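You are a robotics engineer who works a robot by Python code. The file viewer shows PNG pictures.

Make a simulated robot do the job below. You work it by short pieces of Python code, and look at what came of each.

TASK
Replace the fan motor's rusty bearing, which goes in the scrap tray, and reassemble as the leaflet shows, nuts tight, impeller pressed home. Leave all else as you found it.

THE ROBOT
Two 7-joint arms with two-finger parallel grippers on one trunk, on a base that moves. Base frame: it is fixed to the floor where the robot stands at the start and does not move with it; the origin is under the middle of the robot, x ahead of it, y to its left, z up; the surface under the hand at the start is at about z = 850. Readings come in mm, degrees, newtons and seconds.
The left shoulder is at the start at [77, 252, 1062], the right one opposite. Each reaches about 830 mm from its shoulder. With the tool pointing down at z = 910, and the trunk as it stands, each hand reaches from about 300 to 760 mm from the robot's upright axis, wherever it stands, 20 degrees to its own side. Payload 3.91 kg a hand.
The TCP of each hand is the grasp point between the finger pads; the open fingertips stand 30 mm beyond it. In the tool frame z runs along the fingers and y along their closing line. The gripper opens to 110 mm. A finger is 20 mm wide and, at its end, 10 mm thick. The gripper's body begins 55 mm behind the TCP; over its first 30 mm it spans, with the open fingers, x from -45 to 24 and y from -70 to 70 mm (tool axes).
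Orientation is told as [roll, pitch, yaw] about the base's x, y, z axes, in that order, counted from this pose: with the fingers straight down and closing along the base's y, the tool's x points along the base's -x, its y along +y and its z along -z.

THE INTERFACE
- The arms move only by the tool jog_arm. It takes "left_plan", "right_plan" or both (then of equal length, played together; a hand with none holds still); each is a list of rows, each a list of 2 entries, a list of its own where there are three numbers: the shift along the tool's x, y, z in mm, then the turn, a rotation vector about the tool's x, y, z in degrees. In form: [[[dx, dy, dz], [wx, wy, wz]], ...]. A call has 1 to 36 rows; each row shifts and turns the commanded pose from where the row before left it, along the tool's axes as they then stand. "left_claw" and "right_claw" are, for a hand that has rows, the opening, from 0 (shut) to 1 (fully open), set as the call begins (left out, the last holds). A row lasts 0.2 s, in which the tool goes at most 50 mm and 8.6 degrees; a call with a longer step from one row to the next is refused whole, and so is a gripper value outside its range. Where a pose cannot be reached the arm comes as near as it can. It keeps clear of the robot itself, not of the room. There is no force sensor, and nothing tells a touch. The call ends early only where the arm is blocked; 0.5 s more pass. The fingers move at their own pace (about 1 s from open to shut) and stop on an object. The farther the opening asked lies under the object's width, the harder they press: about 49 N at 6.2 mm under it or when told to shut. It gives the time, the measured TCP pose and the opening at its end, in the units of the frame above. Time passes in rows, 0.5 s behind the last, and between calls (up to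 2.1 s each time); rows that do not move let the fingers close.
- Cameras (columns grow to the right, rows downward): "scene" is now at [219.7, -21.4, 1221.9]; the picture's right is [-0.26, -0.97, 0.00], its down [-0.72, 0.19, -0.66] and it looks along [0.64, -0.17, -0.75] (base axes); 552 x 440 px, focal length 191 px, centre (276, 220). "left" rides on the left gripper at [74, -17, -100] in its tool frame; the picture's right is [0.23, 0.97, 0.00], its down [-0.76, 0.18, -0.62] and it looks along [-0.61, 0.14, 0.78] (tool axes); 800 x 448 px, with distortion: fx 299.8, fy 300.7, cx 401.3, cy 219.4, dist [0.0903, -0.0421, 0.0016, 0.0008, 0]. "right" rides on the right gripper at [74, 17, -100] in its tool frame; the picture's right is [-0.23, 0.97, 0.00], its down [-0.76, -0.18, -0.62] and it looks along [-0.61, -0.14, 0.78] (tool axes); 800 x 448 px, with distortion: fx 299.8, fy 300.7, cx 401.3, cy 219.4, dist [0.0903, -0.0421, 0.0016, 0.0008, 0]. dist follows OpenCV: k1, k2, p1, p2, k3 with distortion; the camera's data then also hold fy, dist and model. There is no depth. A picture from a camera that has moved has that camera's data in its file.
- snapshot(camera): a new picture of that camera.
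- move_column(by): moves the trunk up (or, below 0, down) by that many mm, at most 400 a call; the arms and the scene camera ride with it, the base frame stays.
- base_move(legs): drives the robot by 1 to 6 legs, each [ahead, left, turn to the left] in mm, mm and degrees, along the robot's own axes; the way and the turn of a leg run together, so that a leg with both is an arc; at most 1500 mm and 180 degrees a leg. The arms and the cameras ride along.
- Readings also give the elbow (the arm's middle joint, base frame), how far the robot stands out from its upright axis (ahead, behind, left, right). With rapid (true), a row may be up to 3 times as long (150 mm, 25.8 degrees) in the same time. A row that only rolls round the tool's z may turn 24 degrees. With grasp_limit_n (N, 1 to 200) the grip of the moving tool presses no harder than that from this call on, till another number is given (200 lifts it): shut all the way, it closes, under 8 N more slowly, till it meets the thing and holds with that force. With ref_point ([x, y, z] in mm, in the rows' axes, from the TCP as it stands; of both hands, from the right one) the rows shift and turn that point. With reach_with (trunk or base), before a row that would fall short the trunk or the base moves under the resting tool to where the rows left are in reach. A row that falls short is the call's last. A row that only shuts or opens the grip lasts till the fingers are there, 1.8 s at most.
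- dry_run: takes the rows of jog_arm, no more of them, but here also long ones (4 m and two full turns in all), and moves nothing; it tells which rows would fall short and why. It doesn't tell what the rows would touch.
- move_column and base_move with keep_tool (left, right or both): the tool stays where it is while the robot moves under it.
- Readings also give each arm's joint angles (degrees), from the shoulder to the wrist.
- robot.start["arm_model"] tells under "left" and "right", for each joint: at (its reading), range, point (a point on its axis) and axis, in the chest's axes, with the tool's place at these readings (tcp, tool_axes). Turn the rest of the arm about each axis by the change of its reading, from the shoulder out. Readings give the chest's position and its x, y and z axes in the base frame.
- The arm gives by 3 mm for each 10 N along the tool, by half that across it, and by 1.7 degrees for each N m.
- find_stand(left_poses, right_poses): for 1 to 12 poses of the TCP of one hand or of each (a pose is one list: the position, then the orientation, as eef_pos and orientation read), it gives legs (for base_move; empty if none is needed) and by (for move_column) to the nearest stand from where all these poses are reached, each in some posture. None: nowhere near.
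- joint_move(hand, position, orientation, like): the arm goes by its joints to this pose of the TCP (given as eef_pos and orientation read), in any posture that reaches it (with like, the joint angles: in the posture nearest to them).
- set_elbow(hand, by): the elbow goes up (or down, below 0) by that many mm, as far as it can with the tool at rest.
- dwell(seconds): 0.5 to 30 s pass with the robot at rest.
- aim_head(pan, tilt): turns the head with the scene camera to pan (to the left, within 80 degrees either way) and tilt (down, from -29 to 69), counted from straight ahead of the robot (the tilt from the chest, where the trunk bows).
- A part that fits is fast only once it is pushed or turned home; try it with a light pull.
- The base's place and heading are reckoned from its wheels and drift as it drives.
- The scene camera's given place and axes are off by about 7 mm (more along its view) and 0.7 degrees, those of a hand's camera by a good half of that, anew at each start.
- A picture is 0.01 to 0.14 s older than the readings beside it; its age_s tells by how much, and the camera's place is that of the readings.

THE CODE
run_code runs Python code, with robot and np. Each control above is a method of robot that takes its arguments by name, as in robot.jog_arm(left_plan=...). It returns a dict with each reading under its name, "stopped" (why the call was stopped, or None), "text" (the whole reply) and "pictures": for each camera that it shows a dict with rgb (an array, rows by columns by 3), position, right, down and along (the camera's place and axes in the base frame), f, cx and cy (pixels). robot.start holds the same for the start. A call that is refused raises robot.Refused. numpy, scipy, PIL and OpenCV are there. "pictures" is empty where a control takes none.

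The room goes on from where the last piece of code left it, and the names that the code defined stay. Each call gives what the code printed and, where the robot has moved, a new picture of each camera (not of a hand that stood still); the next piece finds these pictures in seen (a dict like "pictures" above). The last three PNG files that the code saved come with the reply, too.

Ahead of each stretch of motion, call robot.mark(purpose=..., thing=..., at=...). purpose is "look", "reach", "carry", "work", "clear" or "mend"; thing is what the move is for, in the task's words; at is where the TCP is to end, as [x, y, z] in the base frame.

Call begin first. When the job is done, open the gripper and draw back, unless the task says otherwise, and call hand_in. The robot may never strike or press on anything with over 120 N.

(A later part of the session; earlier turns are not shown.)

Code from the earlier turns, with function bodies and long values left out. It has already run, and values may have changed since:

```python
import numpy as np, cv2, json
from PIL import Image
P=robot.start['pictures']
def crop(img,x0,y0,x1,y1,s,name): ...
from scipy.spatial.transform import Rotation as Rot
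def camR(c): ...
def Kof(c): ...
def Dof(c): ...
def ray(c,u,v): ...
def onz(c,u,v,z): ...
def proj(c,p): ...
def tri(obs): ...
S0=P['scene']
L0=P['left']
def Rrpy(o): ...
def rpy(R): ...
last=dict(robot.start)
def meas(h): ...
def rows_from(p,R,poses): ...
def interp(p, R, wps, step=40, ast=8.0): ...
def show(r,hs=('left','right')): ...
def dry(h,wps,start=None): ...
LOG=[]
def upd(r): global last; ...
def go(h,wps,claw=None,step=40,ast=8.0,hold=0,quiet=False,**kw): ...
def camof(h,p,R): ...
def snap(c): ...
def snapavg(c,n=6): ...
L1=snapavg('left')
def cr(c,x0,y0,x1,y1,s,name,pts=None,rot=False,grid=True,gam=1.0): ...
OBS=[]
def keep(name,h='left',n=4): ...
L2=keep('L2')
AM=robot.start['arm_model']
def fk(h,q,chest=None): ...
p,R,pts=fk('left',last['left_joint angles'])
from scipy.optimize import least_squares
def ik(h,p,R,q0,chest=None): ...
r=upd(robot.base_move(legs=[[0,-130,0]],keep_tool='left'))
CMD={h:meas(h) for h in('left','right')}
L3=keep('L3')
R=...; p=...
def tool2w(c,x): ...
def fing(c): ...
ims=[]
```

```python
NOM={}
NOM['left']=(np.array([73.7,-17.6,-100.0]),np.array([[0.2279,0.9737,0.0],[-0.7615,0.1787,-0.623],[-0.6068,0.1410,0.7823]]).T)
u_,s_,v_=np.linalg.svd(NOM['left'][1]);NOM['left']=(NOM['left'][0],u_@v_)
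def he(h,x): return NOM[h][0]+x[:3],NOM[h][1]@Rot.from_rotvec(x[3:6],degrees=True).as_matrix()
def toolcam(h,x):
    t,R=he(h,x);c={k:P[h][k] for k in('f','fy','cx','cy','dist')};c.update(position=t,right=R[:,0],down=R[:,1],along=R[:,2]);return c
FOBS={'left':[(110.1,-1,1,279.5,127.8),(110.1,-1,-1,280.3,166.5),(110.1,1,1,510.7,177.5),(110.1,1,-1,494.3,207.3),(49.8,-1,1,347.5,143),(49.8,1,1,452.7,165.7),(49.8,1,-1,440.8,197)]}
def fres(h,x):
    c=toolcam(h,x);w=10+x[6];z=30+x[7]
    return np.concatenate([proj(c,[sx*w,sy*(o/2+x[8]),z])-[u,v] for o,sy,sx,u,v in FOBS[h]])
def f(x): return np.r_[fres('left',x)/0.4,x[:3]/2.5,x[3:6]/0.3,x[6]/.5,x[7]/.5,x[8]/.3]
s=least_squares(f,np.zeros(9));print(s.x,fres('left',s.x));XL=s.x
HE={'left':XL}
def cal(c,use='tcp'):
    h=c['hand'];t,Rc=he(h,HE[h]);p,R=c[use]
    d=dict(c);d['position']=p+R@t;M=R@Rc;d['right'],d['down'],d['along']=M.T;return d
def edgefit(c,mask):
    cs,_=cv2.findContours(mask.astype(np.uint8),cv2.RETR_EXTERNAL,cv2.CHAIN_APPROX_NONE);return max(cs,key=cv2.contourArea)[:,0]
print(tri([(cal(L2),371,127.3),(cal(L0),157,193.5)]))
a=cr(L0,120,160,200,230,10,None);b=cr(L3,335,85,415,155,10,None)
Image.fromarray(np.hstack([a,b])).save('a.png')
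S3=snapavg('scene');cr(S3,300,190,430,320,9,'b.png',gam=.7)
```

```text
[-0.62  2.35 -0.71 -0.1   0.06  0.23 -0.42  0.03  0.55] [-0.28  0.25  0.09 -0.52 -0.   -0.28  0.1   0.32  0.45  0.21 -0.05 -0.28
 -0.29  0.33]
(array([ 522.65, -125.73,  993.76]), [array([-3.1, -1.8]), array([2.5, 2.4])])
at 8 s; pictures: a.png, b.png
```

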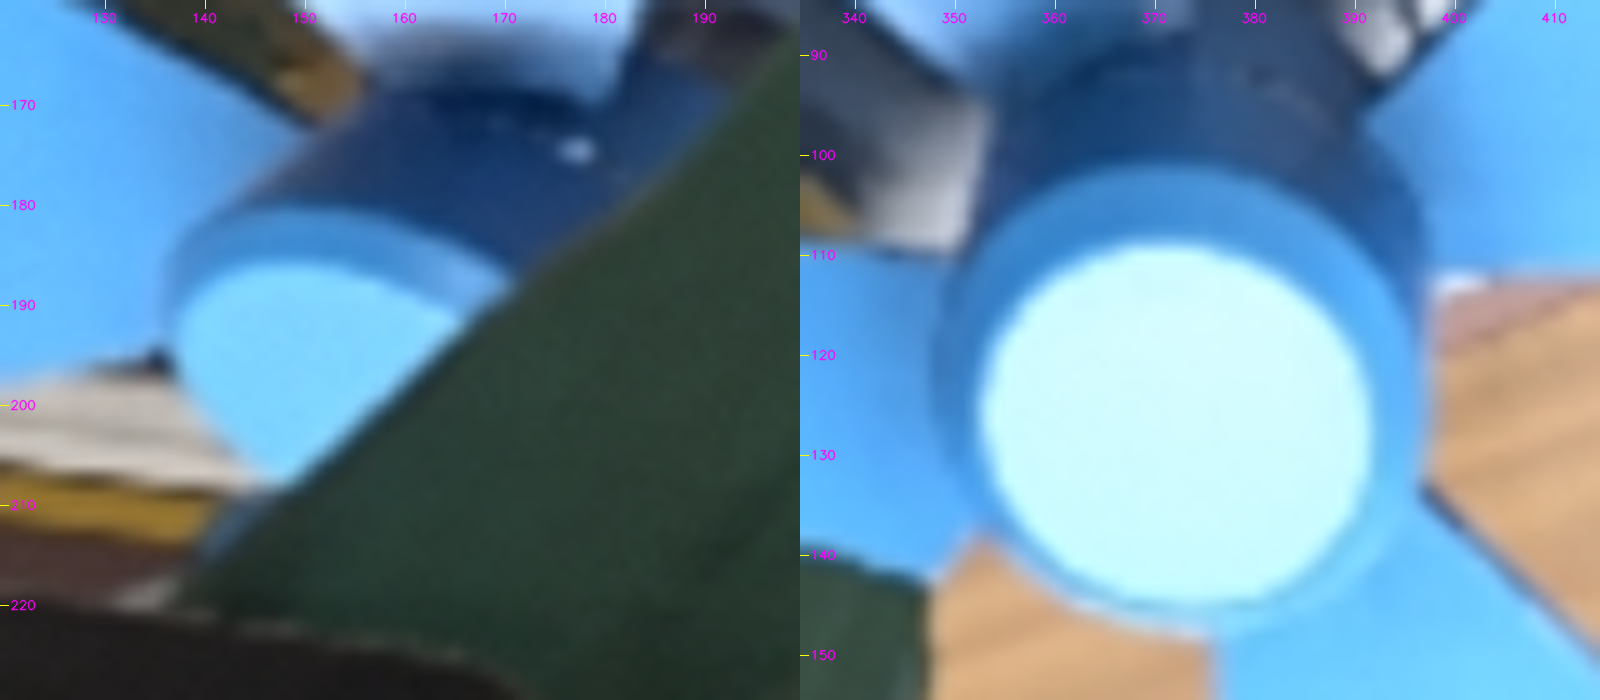

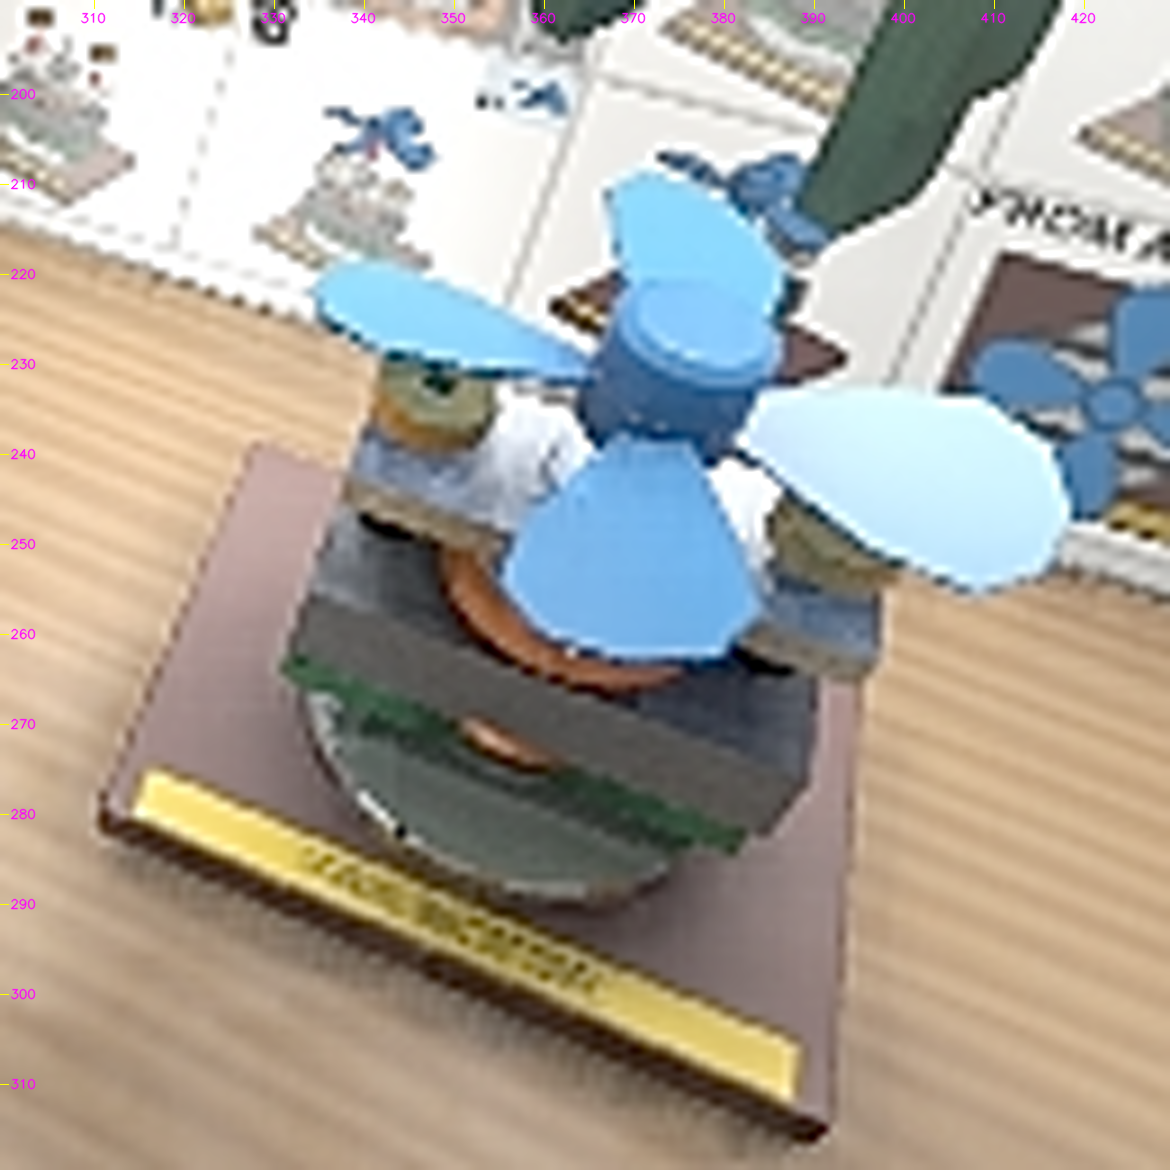

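```python
from scipy.ndimage import map_coordinates, gaussian_filter
def circ(cen,r,a): a=np.radians(np.asarray(a,float));return np.c_[cen[0]+r*np.cos(a),cen[1]+r*np.sin(a),np.full(len(a),cen[2])]
def rays(c,uv):
    p=cv2.undistortPointsIter(np.array(uv,float).reshape(-1,1,2),Kof(c),Dof(c),None,None,(3,60,1e-9))[:,0]
    d=np.c_[p,np.ones(len(p))]@camR(c).T;return d/np.linalg.norm(d,axis=1)[:,None]
def onzs(c,uv,z):
    d=rays(c,uv);return c['position']+d*((z-c['position'][2])/d[:,2])[:,None]
def snapedge(c,uv,n,w=3,ch=None,pol=0,sig=.6):
    img=c['rgb'].astype(float);img=np.stack([gaussian_filter(img[...,k],sig) for k in range(3)],-1)
    ts=np.arange(-w,w+.01,.1);out=[];st=[]
    for p,m in zip(uv,n):
        xy=p+ts[:,None]*m
        pr=np.stack([map_coordinates(img[...,k],[xy[:,1],xy[:,0]],order=3,prefilter=False) for k in range(3)],-1)
        g=np.gradient(pr,axis=0)*10
        sc=np.linalg.norm(g,axis=1) if ch is None else (np.abs(g@np.array(ch,float)) if pol==0 else pol*(g@np.array(ch,float)))
        i=sc.argmax();out.append(xy[i]);st.append(sc[i] if 0<i<len(ts)-1 else 0)
    return np.array(out),np.array(st)
def circedge(c,cen,r,angs,w=3,thr=6,**k):
    uv=proj(c,circ(cen,r,angs));t=proj(c,circ(cen,r,np.array(angs)+1.))-uv;n=np.c_[t[:,1],-t[:,0]];n/=np.linalg.norm(n,axis=1)[:,None]
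    n*=np.sign(((proj(c,circ(cen,r+.5,angs))-uv)*n).sum(1))[:,None]
    e,s=snapedge(c,uv,n,w,**k);return e[s>thr]
def fitcirc(views,x0,fix={}):
    fr=[i for i in range(4) if i not in fix]
    def full(y):
        x=np.zeros(4);x[fr]=y
        for i,v in fix.items():x[i]=v
        return x
    def f(y):
        x=full(y);return np.concatenate([np.linalg.norm(onzs(c,uv,x[2])[:,:2]-x[:2],axis=1)-x[3] for c,uv in views])
    s=least_squares(f,np.array(x0,float)[fr],loss='soft_l1',f_scale=.2);return full(s.x),np.round(np.median(np.abs(s.fun)),2)
e0=np.array([(136.7,194),(140,187.7),(148,185.4),(157,187.3),(164.5,191),(139,200.5),(147,208)])
c2=cal(L2);e2=circedge(c2,onz(c2,371,127.3,997),11.3,np.arange(0,360,10),w=3,ch=[1,0,0],pol=-1)
c3=cal(L3);e3=circedge(c3,onz(c3,372,126.7,997),11.3,np.arange(0,360,10),w=3,ch=[1,0,0],pol=-1)
print(fitcirc([(cal(L0),e0),(c2,e2[::4])],[520,-120,997,11]))
for z in(995,998,1001): print(fitcirc([(c3,e3)],[520,-120,997,11],{2:z}),fitcirc([(cal(L0),e0)],[520,-120,997,11],{2:z}))
robot.mark(purpose="reach",thing="impeller",at=[521,-123,1015])
r=go('left',[([521,-123,1040],[0,0,-40])],claw=46,step=15,ast=3)
L4=keep('L4')
c4=cal(L4);cr(L4,290,60,490,240,6,'a.png',pts=proj(c4,circ([521,-123,997],11.3,np.arange(0,360,10))))
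```

```text
(array([ 521.31, -123.04, 1000.69,   11.99]), np.float64(0.34))
(array([ 521.94, -121.92,  995.  ,   11.83]), np.float64(0.11)) (array([ 526.1 , -127.66,  995.  ,   12.43]), np.float64(0.09))
(array([ 520.58, -121.09,  998.  ,   11.62]), np.float64(0.1)) (array([ 523.42, -125.35,  998.  ,   12.23]), np.float64(0.09))
(array([ 519.23, -120.27, 1001.  ,   11.42]), np.float64(0.1)) (array([ 520.74, -123.04, 1001.  ,   12.03]), np.float64(0.09))
t 8.8 stopped None
  left [522.0, -122.3, 1041.3] [-0.1, -0.1, -39.7] open 45.8 q [136.9, 9.3, -80.9, 77.6, -77.8, 104.0, -148.9] elb [398.1, 148.6, 1152.7]
  cmd [ 521. -123. 1040.] [  0.   0. -40.] err [1.  0.7 1.3]
at 9 s; pictures: scene, left, a.png
```

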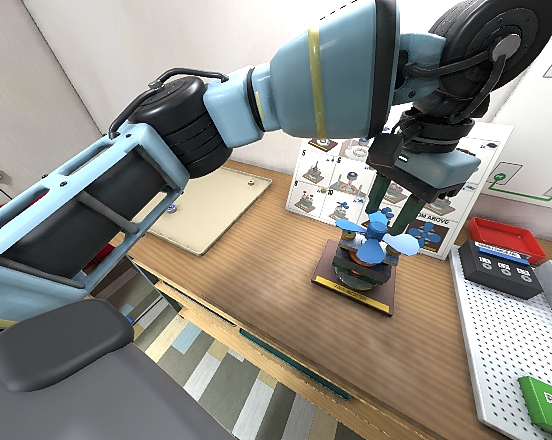

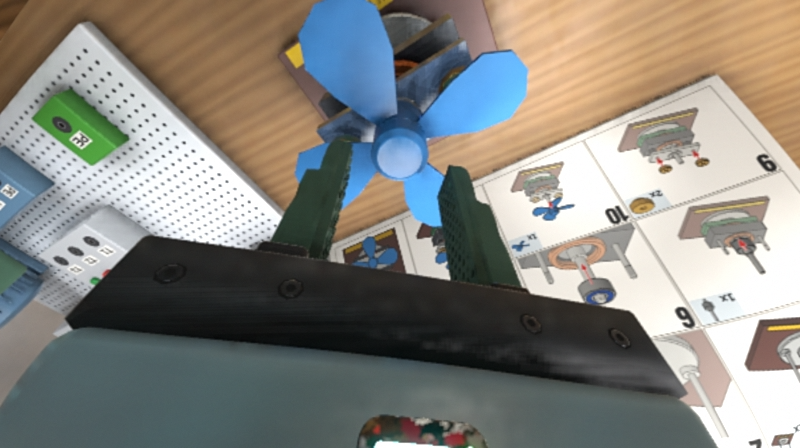

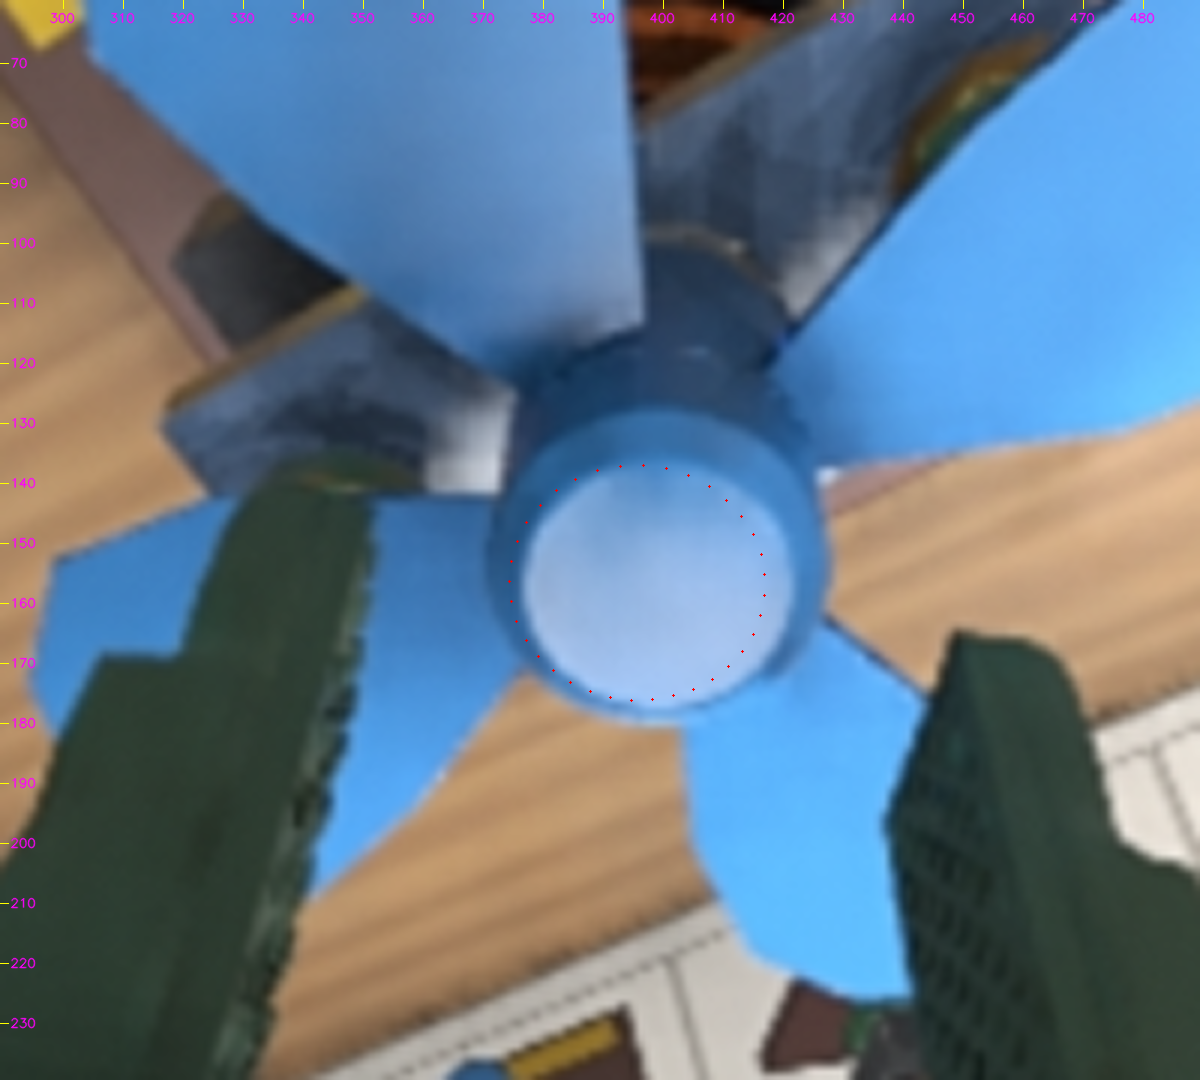

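```python
p,R=L4['tcp']; print(R.T@(L4['position']-p))
for i in range(3):
    c=snap('left');print(c['position'],c['along'])
sift=cv2.SIFT_create(contrastThreshold=0.02)
def gmask(c):
    m=np.full((448,800),255,np.uint8)
    if c['hand']=='left': cv2.fillPoly(m,[np.array([(0,448),(0,330),(45,285),(90,215),(150,228),(630,298),(700,395),(760,448)])],0)
    else: cv2.fillPoly(m,[np.array([(80,448),(115,395),(165,298),(680,228),(735,262),(800,370),(800,448)])],0)
    tc=toolcam(c['hand'],HE[c['hand']]);o=c['open']/2
    for s in(-1,1):
        pts=np.array([[x,s*(o+y),z] for x in(-14,16) for y in(-2,24) for z in(33,-55)])
        cv2.fillConvexPoly(m,cv2.convexHull(proj(tc,pts).astype(np.int32)),0)
    return m
def feats(c):
    if 'kp' not in c:
        g=cv2.resize(cv2.cvtColor(c['rgb'],cv2.COLOR_RGB2GRAY),None,fx=2,fy=2,interpolation=cv2.INTER_CUBIC)
        kp,de=sift.detectAndCompute(g,cv2.resize(gmask(c),None,fx=2,fy=2,interpolation=cv2.INTER_NEAREST))
        c['kp']=(np.array([k.pt for k in kp])-.25+.5)/2-.5;c['de']=de
    return c['kp'],c['de']
def tri2(ca,ua,cb,ub):
    da=rays(ca,ua);db=rays(cb,ub);w=ca['position']-cb['position']
    b=(da*db).sum(1);d=da@w;e=db@w;den=1-b*b
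    s=(b*e-d)/den;t=(e-b*d)/den
    pa=ca['position']+da*s[:,None];pb=cb['position']+db*t[:,None]
    n=np.cross(da,db);n/=np.linalg.norm(n,axis=1)[:,None]
    return (pa+pb)/2,(n@w)/np.sqrt(s*s+t*t)*300,s,t
def match(a,b,tol=4):
    ka,da=feats(a);kb,db=feats(b)
    m=[x for x,y in cv2.BFMatcher().knnMatch(da,db,k=2) if x.distance<.72*y.distance]
    if len(m)<3:return np.zeros((0,2)),np.zeros((0,2))
    ua=ka[[x.queryIdx for x in m]];ub=kb[[x.trainIdx for x in m]]
    X,e,s,t=tri2(cal(a),ua,cal(b),ub);ok=(np.abs(e)<tol)&(s>60)&(t>60)&(s<900)&(X[:,2]>830)
    return ua[ok],ub[ok]
for a,b in[(L0,L1),(L0,L2),(L1,L2),(L3,L4),(L2,L4),(L1,L4),(L0,L4)]:
    ua,ub=match(a,b)
    if len(ua):
        X,e,s,t=tri2(cal(a),ua,cal(b),ub);print(a['name'],b['name'],len(ua),np.median(e).round(2),np.std(e).round(2),np.sort(X[:,2])[:6].round(0))
c4=cal(L4);e4=circedge(c4,onz(c4,399,157.3,999),11.7,np.arange(0,360,10),w=3,ch=[1,0,0],pol=-1,thr=3)
for z in(995,998,1001,1004): print(fitcirc([(c3,e3)],[520,-120,997,11],{2:z})[0],fitcirc([(c4,e4)],[520,-120,997,11],{2:z})[0])
```

```text
[  73.44  -16.71 -100.7 ]
[ 454.8  -88.  1141.9] [ 0.56 -0.28 -0.78]
[ 454.8  -88.  1141.9] [ 0.56 -0.28 -0.78]
[ 454.8  -88.  1141.9] [ 0.56 -0.28 -0.78]
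L0 L1 8 0.11 1.07 [855. 869. 877. 882. 885. 889.]
L0 L2 6 -1.48 0.62 [857. 858. 863. 872. 875. 881.]
L1 L2 87 -1.07 0.49 [856. 857. 864. 864. 867. 867.]
L3 L4 238 0.01 0.92 [837. 838. 838. 838. 839. 841.]
L2 L4 200 1.55 1.3 [831. 833. 835. 835. 836. 836.]
L1 L4 78 -0.02 0.28 [879. 883. 885. 885. 886. 889.]
L0 L4 5 -1.43 0.2 [877. 879. 879. 879. 885.]
[ 521.94 -121.92  995.     11.83] [ 522.99 -121.89  995.     11.95]
[ 520.58 -121.09  998.     11.62] [ 521.62 -121.18  998.     11.7 ]
[ 519.23 -120.27 1001.     11.42] [ 520.25 -120.47 1001.     11.46]
[ 517.88 -119.44 1004.     11.22] [ 518.88 -119.76 1004.     11.21]
at 9 s; pictures: none, as the robot has not moved
```

```python
r=go('left',[([520.3,-121.6,1012],[0,0,-40])],step=10)
L5=keep('L5')
c5=cal(L5);e5=circedge(c5,[521.2,-120.9,999],11.6,np.arange(0,360,10),w=4,ch=[1,0,0],pol=-1,thr=3)
for z in(996,999,1002): print(fitcirc([(c4,e4)],[520,-120,997,11],{2:z})[0],fitcirc([(c5,e5)],[520,-120,997,11],{2:z})[0])
print(fitcirc([(c3,e3),(c4,e4),(c5,e5)],[520,-120,997,11]))
cr(L5,290,80,490,260,6,'a.png',pts=e5)
```

```text
t 9.7 stopped None
  left [522.2, -119.7, 1016.9] [0.1, -0.2, -39.8] open 45.5 q [134.6, 10.6, -81.9, 80.8, -79.8, 101.8, -147.8] elb [401.3, 157.4, 1138.2]
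  cmd [ 520.3 -121.6 1012. ] [  0.   0. -40.] err [1.9 1.9 4.9]
[ 522.53 -121.65  996.     11.86] [ 524.94 -120.78  996.     11.89]
[ 521.16 -120.94  999.     11.62] [ 523.24 -119.88  999.     11.6 ]
[ 519.79 -120.23 1002.     11.38] [ 521.53 -118.98 1002.     11.3 ]
(array([ 517.23, -118.83, 1006.76,   11.05]), np.float64(0.42))
at 10 s; pictures: scene, left, a.png
```

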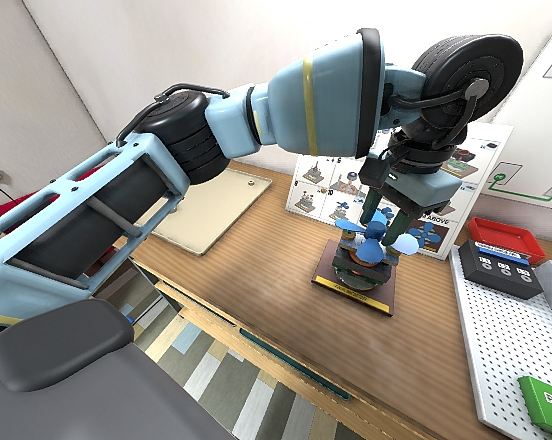

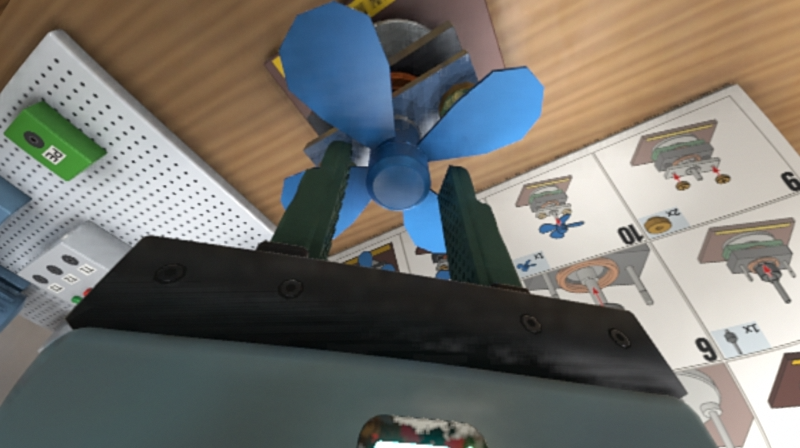

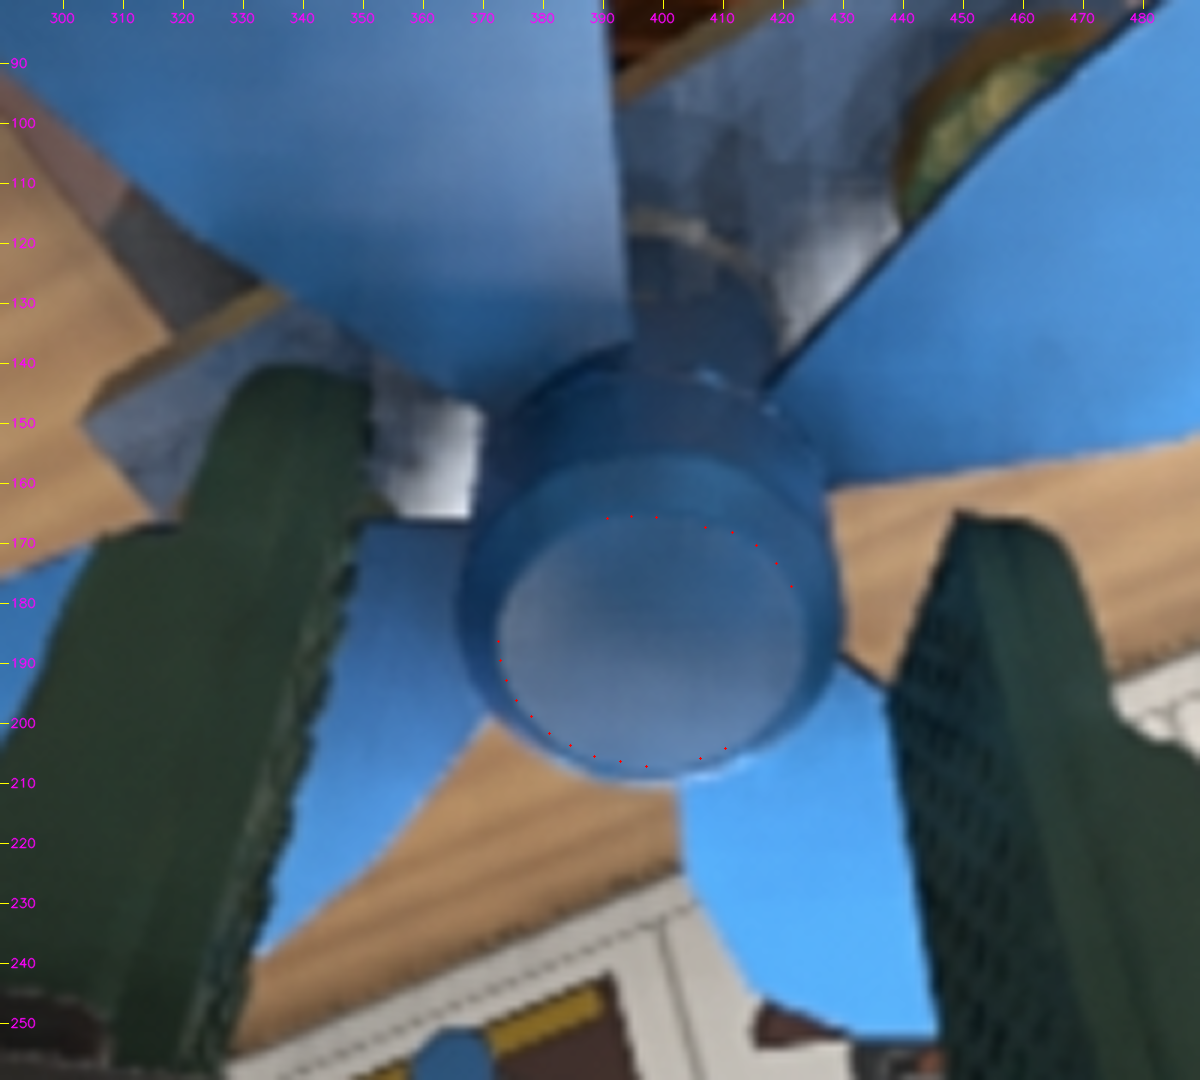

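```python
print(r['text']);p,R=L5['tcp']; print(R.T@(L5['position']-p),L5['position'])
def BA(cs,pairs=None,sp=.6,sr=.12,fitHE=True,h='left',verbose=True,maxm=120):
    n=len(cs);M=[]
    for i in range(n):
        for j in range(i+1,n):
            if pairs and (i,j) not in pairs: continue
            if np.linalg.norm(cal(cs[i])['position']-cal(cs[j])['position'])<8: continue
            key=(cs[i]['name'],cs[j]['name'])
            if key not in MC: MC[key]=match(cs[i],cs[j])
            ua,ub=MC[key]
            if len(ua)>=5:
                k=np.random.RandomState(0).permutation(len(ua))[:maxm];M.append((i,j,ua[k],ub[k]))
    def cams(x):
        t,Rc=he(h,x);out=[]
        for i,c in enumerate(cs):
            d=x[9+6*i:15+6*i];p,R=c['tcp'];p=p+d[:3];R=Rot.from_rotvec(d[3:],degrees=True).as_matrix()@R
            e={k:c[k] for k in('f','fy','cx','cy','dist','rgb','name')};e['position']=p+R@t;e['right'],e['down'],e['along']=(R@Rc).T;e['tcp']=(p,R);out.append(e)
        return out
    def f(x):
        C=cams(x);rs=[fres(h,x)/.4,x[:3]/2.5,x[3:6]/.3,[x[6]/.5,x[7]/.5,x[8]/.3]]
        d=x[9:].reshape(-1,6);rs+=[d[:,:3].ravel()/sp,d[:,3:].ravel()/sr]
        for i,j,ua,ub in M:
            e=tri2(C[i],ua,C[j],ub)[1]/.35;rs.append(np.sign(e)*np.sqrt(2*np.log1p(e*e/2)))
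        return np.concatenate(rs)
    s=least_squares(f,np.r_[HE[h],np.zeros(6*n)],max_nfev=25)
    if verbose:
        print('HE',s.x[:9],'pairs',[(i,j,len(a)) for i,j,a,b in M])
        for c,d in zip(cs,s.x[9:].reshape(-1,6)):print(' ',c['name'],d)
    return cams(s.x),s.x
MC={}
C,x=BA([L0,L1,L2,L3,L4,L5])
print(fitcirc([(C[0],e0),(C[2],e2[::2]),(C[3],e3[::2]),(C[4],e4[::2]),(C[5],e5)],[520,-120,997,11]))
print(fitcirc([(C[3],e3),(C[4],e4),(C[5],e5)],[520,-120,997,11]))
S4=snapavg('scene');cr(S4,320,180,430,280,11,'a.png',gam=.7)
```

```text
clock: 9.7
left_eef_pos: [522.2, -119.7, 1016.9]
left_orientation: [0.1, -0.2, -39.8]
left_opening: 45.5
left_joint angles: [134.6, 10.6, -81.9, 80.8, -79.8, 101.8, -147.8]
left_elbow: [401.3, 157.4, 1138.2]
right_eef_pos: [470.9, -430.5, 1037.7]
right_orientation: [-0.1, -0.2, 0.1]
right_opening: 110.2
right_joint angles: [2.0, 133.6, 39.6, 106.8, 125.5, -80.6, 39.7]
right_elbow: [222.5, -606.4, 1260.2]
left joints allow a turn about the tool's z of: [20.0, -340.0]
trunk travel left (down, up): [-325.0, 190.0]
robot x, y, heading: [5.0, -127.7, 0.2]
stands out: [575.0, 312.0, 351.0, 561.0]
chest position: [59.5, -128.5, 1072.4]
chest axes: [[0.8459, 0.0009, -0.5333], [-0.0011, 1.0, -0.0001], [0.5333, 0.0007, 0.8459]]
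head pan, tilt: [30.0, 42.1]
[ 74.2  -17.68 -97.59] [ 453.5  -85.7 1114.2]
HE [-0.18  2.4  -0.42 -0.33  0.01  0.19 -0.41 -0.11  0.5 ] pairs [(0, 1, 8), (0, 2, 6), (0, 4, 5), (0, 5, 5), (1, 2, 87), (1, 3, 66), (1, 4, 78), (1, 5, 64), (2, 4, 120), (2, 5, 120), (3, 4, 120), (3, 5, 120), (4, 5, 120)]
  L0 [ 0.44  0.07  0.5   0.01 -0.14  0.02]
  L1 [-0.39  1.    0.43  0.04  0.05 -0.01]
  L2 [-0.66  0.87 -1.71  0.01 -0.01  0.11]
  L3 [ 1.38 -0.44  0.07 -0.1   0.04  0.04]
  L4 [-0.14 -0.73  0.56  0.06  0.03 -0.1 ]
  L5 [-0.64 -0.77  0.15 -0.   -0.03 -0.05]
(array([ 518.62, -120.05, 1005.19,   11.14]), np.float64(0.3))
(array([ 521.22, -121.37,  999.88,   11.53]), np.float64(0.23))
at 10 s; pictures: a.png
```

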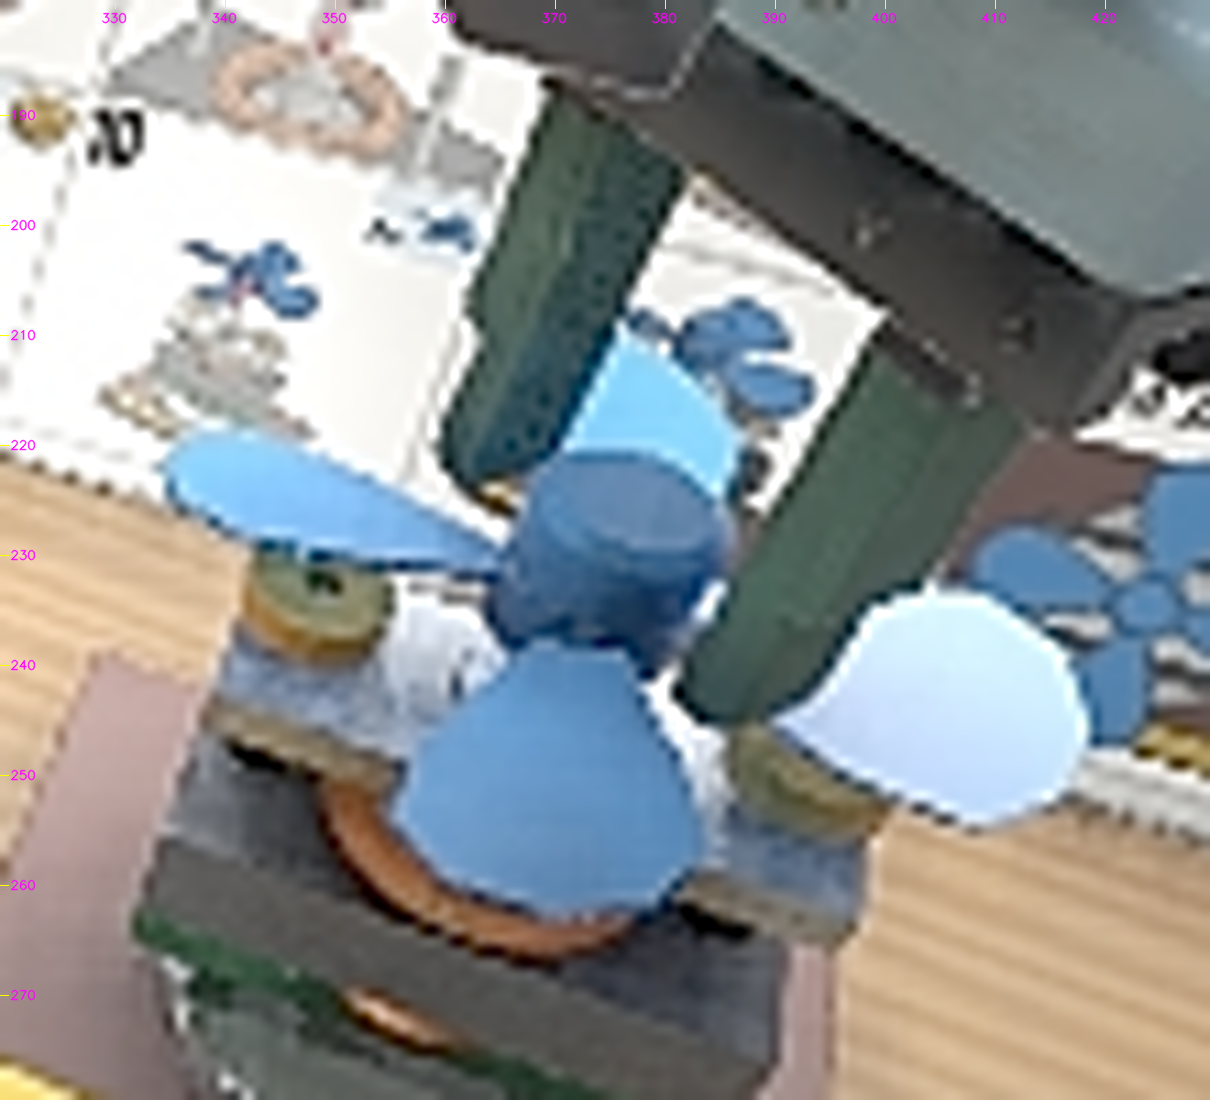

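```python
print(fk('left',last['left_joint angles'])[0])
c=snap('left');print(c['position'],c['age_s'],L5['age_s'])
r=upd(robot.dwell(seconds=0.5));show(r,('left',));print(fk('left',last['left_joint angles'])[0],last['chest position'])
L6=keep('L6');print(L6['position'])
p,R=L6['tcp']; print(R.T@(L6['position']-p))
c6=cal(L6);e6=circedge(c6,[521.2,-120.9,999],11.6,np.arange(0,360,10),w=4,ch=[1,0,0],pol=-1,thr=1.5)
for z in(996,999,1002): print(fitcirc([(c4,e4)],[520,-120,997,11],{2:z})[0],fitcirc([(c6,e6)],[520,-120,997,11],{2:z})[0])
cr(L6,290,80,490,260,6,'a.png',pts=e5)
```

```text
[ 521.38 -120.18 1016.5 ]
[ 453.5  -85.7 1114.2] 0.044 0.044
t 10.2 stopped None
  left [522.4, -119.7, 1016.7] [0.3, -0.3, -39.8] open 45.5 q [134.6, 10.6, -82.0, 80.9, -79.9, 101.8, -147.7] elb [401.3, 157.4, 1138.2]
[ 521.43 -120.12 1015.66] [59.6, -128.6, 1072.3]
[ 453.2  -86.5 1115.4]
[ 73.9  -18.27 -99.19]
[ 522.53 -121.65  996.     11.86] [ 525.32 -120.76  996.     11.83]
[ 521.16 -120.94  999.     11.62] [ 523.6  -119.87  999.     11.54]
[ 519.79 -120.23 1002.     11.38] [ 521.87 -118.97 1002.     11.25]
at 10 s; pictures: scene, a.png
```

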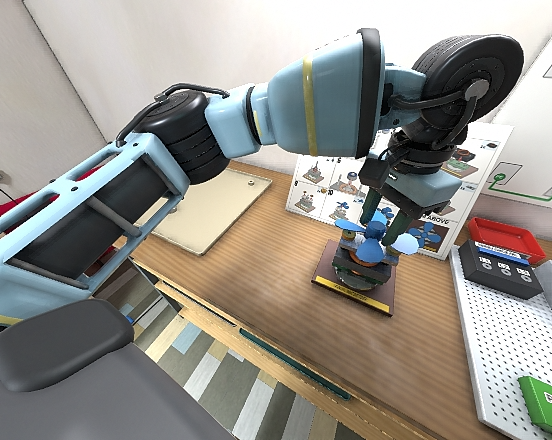

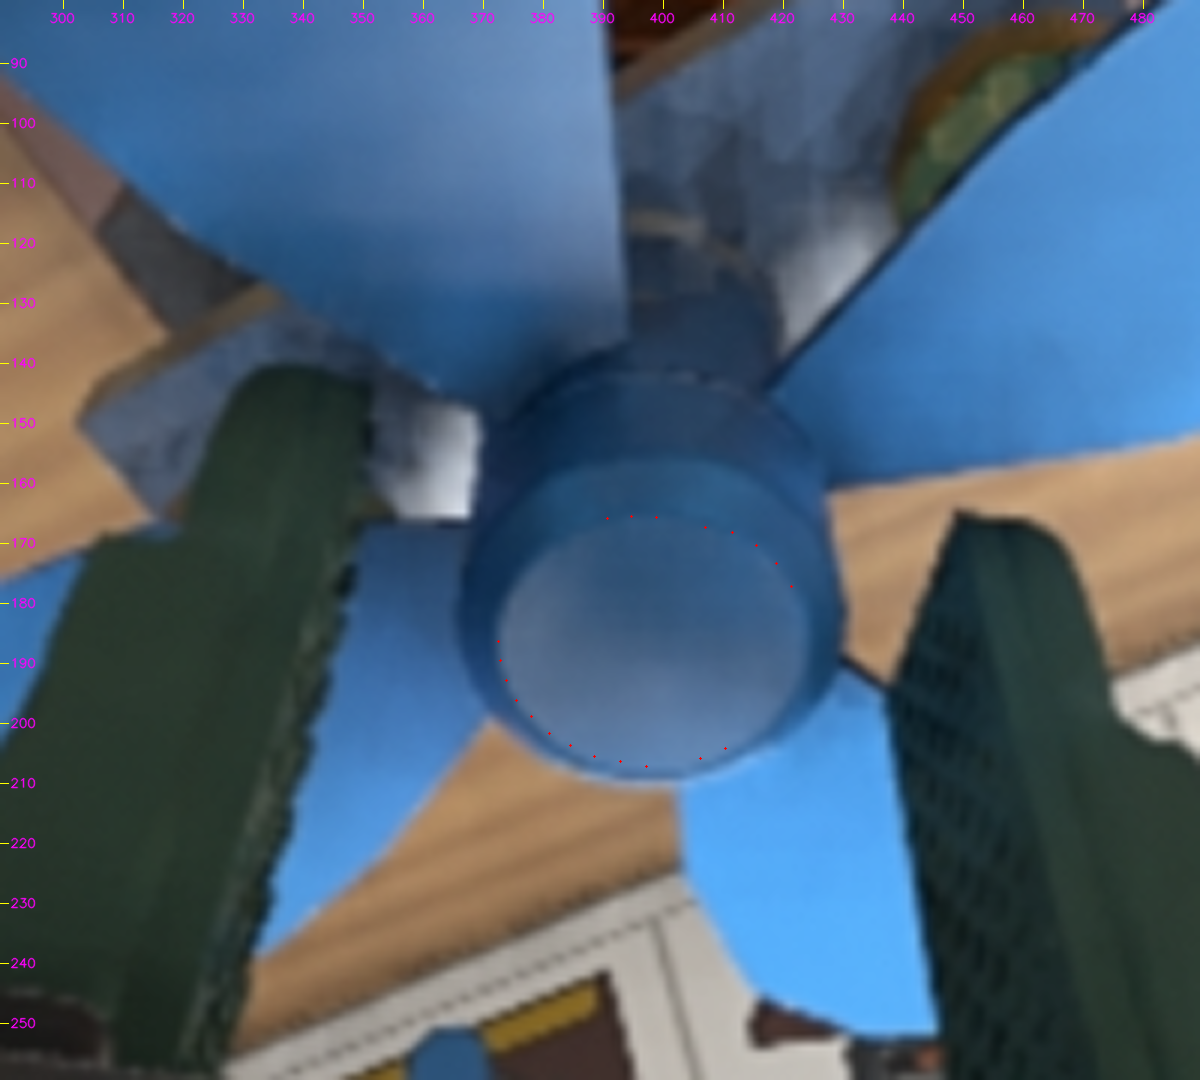

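```python
def shift(a,b,box):
    x0,y0,x1,y1=box
    ga=cv2.cvtColor(a['rgb'],cv2.COLOR_RGB2GRAY).astype(np.float32);gb=cv2.cvtColor(b['rgb'],cv2.COLOR_RGB2GRAY).astype(np.float32)
    W=np.array([[1,0,x0],[0,1,y0]],np.float32)
    cc,W=cv2.findTransformECC(ga[y0:y1,x0:x1].copy(),gb,W,cv2.MOTION_TRANSLATION,(3,100,1e-5),None,1)
    return np.round(W[:,2]-[x0,y0],2),round(cc,2)
for n,b in dict(plateL=(305,265,335,295),plateR=(375,295,400,322),leaf=(280,190,310,220),board=(465,260,520,300),nut=(336,229,358,250),bladeL=(330,214,352,230),bladeF=(354,250,386,266),bladeR=(402,232,422,258),hub=(368,223,386,238)).items():
    print(n,shift(S3,S4,b))
a=cr(S3,325,200,425,300,7,None,gam=.7);b=cr(S4,325,200,425,300,7,None,gam=.7);Image.fromarray(np.hstack([a,b])).save('a.png')
```

```text
plateL (array([0.41, 0.11]), 0.98)
plateR (array([0.47, 0.17]), 0.98)
leaf (array([0.35, 0.1 ]), 0.94)
board (array([0.29, 0.16]), 0.97)
nut (array([ 0.56, -0.06]), 0.93)
bladeL (array([0.21, 0.01]), 0.92)
bladeF (array([ 0.02, -0.34]), 0.86)
bladeR (array([ 0.48, -0.15]), 0.92)
hub (array([-0.36, -0.58]), 0.83)
at 10 s; pictures: a.png
```

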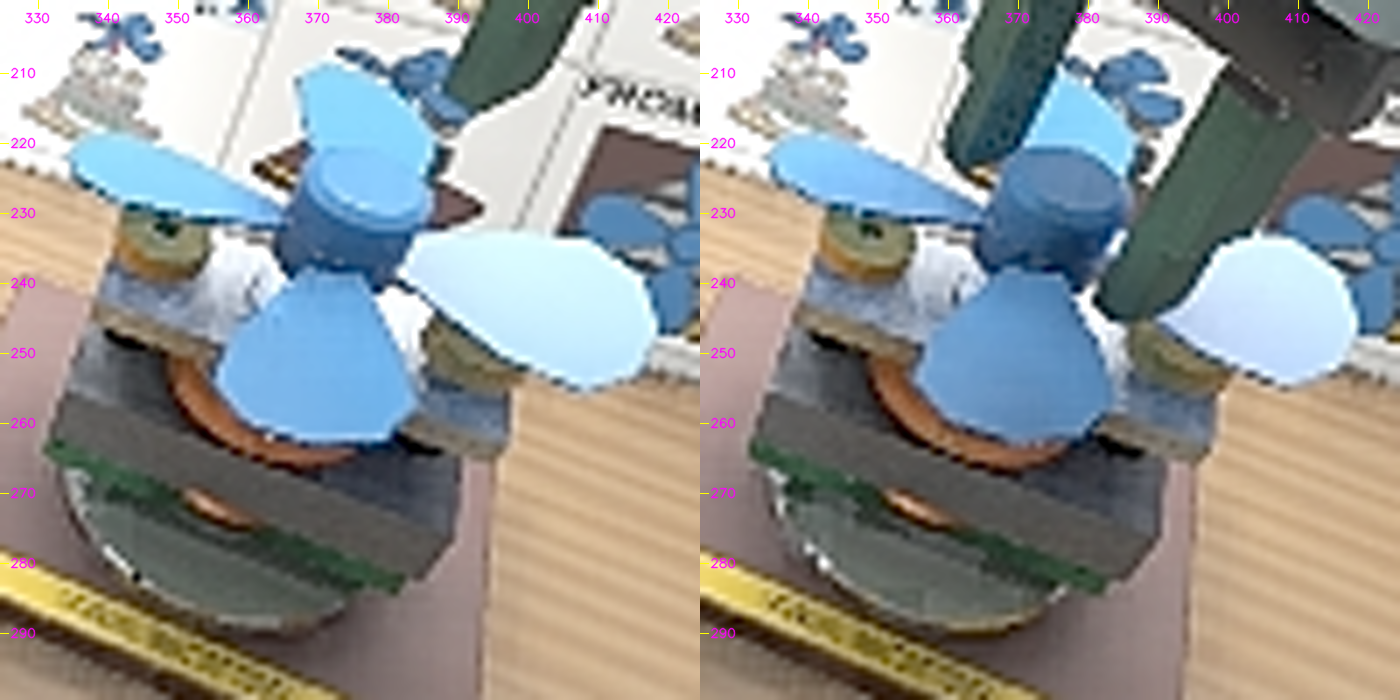

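```python
r=go('left',[([519.5,-121.2,1017],[0,0,-40])])
L7=keep('L7')
r=go('left',[([519.5,-121.2,1017],[0,0,-40])],claw=0)
L8=keep('L8');G_imp=(CMD['left'][0].copy(),meas('left')[0].copy())
S5=snapavg('scene')
robot.mark(purpose="work",thing="impeller",at=[520,-121,1022])
r=go('left',[([519.5,-121.2,1022],[0,0,-40])],step=2)
L9=keep('L9');S6=snapavg('scene')
BX=dict(plateL=(305,265,335,295),plateR=(375,295,400,322),leaf=(280,190,310,220),nut=(336,229,358,250),bladeL=(330,214,352,230),bladeF=(354,250,386,266))
for n,b in BX.items(): print(n,shift(S5,S6,b))
a=cr(L8,250,0,550,240,2.5,None);b=cr(L9,250,0,550,240,2.5,None);Image.fromarray(np.hstack([a,b])).save('a.png')
```

```text
t 10.6 stopped None
  left [521.5, -120.9, 1016.2] [0.2, -0.1, -39.9] open 45.6 q [134.7, 10.5, -81.9, 80.8, -79.5, 102.1, -147.6] elb [400.9, 154.7, 1137.5]
  cmd [ 519.5 -121.2 1017. ] [  0.   0. -40.] err [ 2.   0.3 -0.8]
t 11.4 stopped None
  left [519.8, -118.4, 1017.2] [0.1, -0.1, -39.9] open 28.2 q [134.7, 10.5, -81.8, 80.7, -79.4, 102.2, -147.7] elb [400.9, 154.7, 1137.5]
  cmd [ 519.5 -121.2 1017. ] [  0.   0. -40.] err [0.3 2.8 0.2]
t 12.5 stopped None
  left [521.0, -119.1, 1023.0] [0.1, -0.1, -39.9] open 28.2 q [135.1, 10.4, -81.5, 80.2, -79.2, 102.6, -147.9] elb [401.6, 155.1, 1139.6]
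  cmd [ 519.5 -121.2 1022. ] [  0.   0. -40.] err [1.5 2.1 1. ]
plateL (array([0.02, 0.01]), 1.0)
plateR (array([-0.  , -0.03]), 1.0)
leaf (array([0.02, 0.02]), 1.0)
nut (array([0.01, 0.2 ]), 0.88)
bladeL (array([0.14, 0.17]), 0.7)
bladeF (array([ 0.36, -0.9 ]), 0.73)
at 12 s; pictures: scene, left, a.png
```

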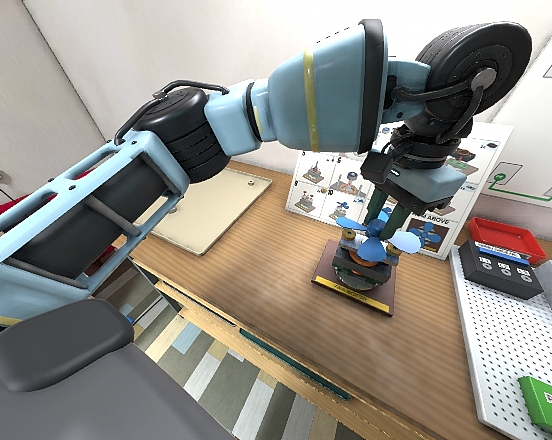

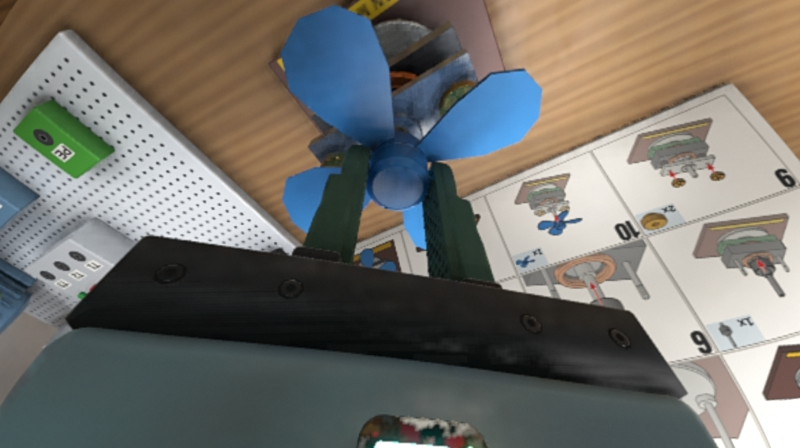

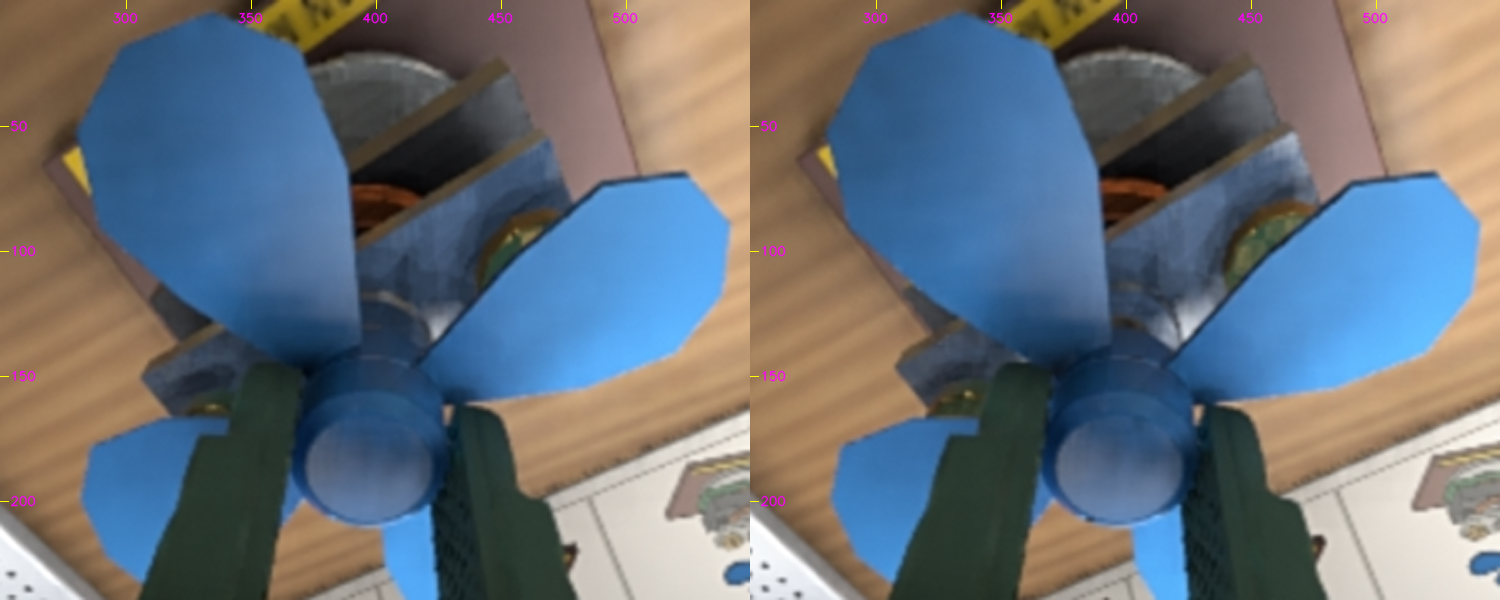

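```python
CH=(np.array([60.0,-128.8,1072.5]),Rot.from_euler('zy',[0.05,32.25],degrees=True).as_matrix())
print(CH[1].T)
def fkm(h='left',r=None): return fk(h,(r or last)[h+'_joint angles'],CH)[:2]
for q in LOG[-5:]: print(q['left_eef_pos'],fkm('left',q)[0],rpy(fkm('left',q)[1]))
r=go('left',[([519.5,-121.2,1031],[0,0,-40])],step=3)
print(fkm()[0])
L10=keep('L10');S7=snapavg('scene')
for n,b in BX.items():
    try: print(n,shift(S5,S7,b))
    except Exception as e: print(n,'x')
cr(S7,310,185,430,320,8,'a.png',gam=.7)
```

```text
[[ 0.85  0.   -0.53]
 [-0.    1.    0.  ]
 [ 0.53  0.    0.85]]
[522.0, -122.3, 1041.3] [ 522.12 -122.86 1041.33] [ -0.14   0.07 -39.85]
[522.2, -119.7, 1016.9] [ 521.87 -120.63 1016.43] [  0.21  -0.34 -39.86]
[521.5, -120.9, 1016.2] [ 520.31 -120.72 1017.11] [  0.2    0.   -39.82]
[519.8, -118.4, 1017.2] [ 520.25 -120.6  1017.75] [  0.09   0.06 -39.87]
[521.0, -119.1, 1023.0] [ 521.02 -120.23 1022.83] [  0.08  -0.04 -39.79]
t 13.5 stopped None
  left [521.6, -120.8, 1032.2] [0.1, -0.1, -39.9] open 28.2 q [135.9, 10.0, -81.0, 79.4, -78.6, 103.4, -148.2] elb [399.7, 155.1, 1143.7]
  cmd [ 519.5 -121.2 1031. ] [  0.   0. -40.] err [2.1 0.4 1.2]
[ 520.17 -121.23 1032.08]
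plateL (array([0.01, 0.01]), 1.0)
plateR (array([-0.02, -0.02]), 1.0)
leaf (array([0.01, 0.01]), 1.0)
nut (array([-0.1 ,  0.19]), 0.75)
bladeL (array([-0.31, -0.21]), 0.35)
bladeF (array([-0.1 , -0.14]), 0.51)
at 14 s; pictures: scene, left, a.png
```

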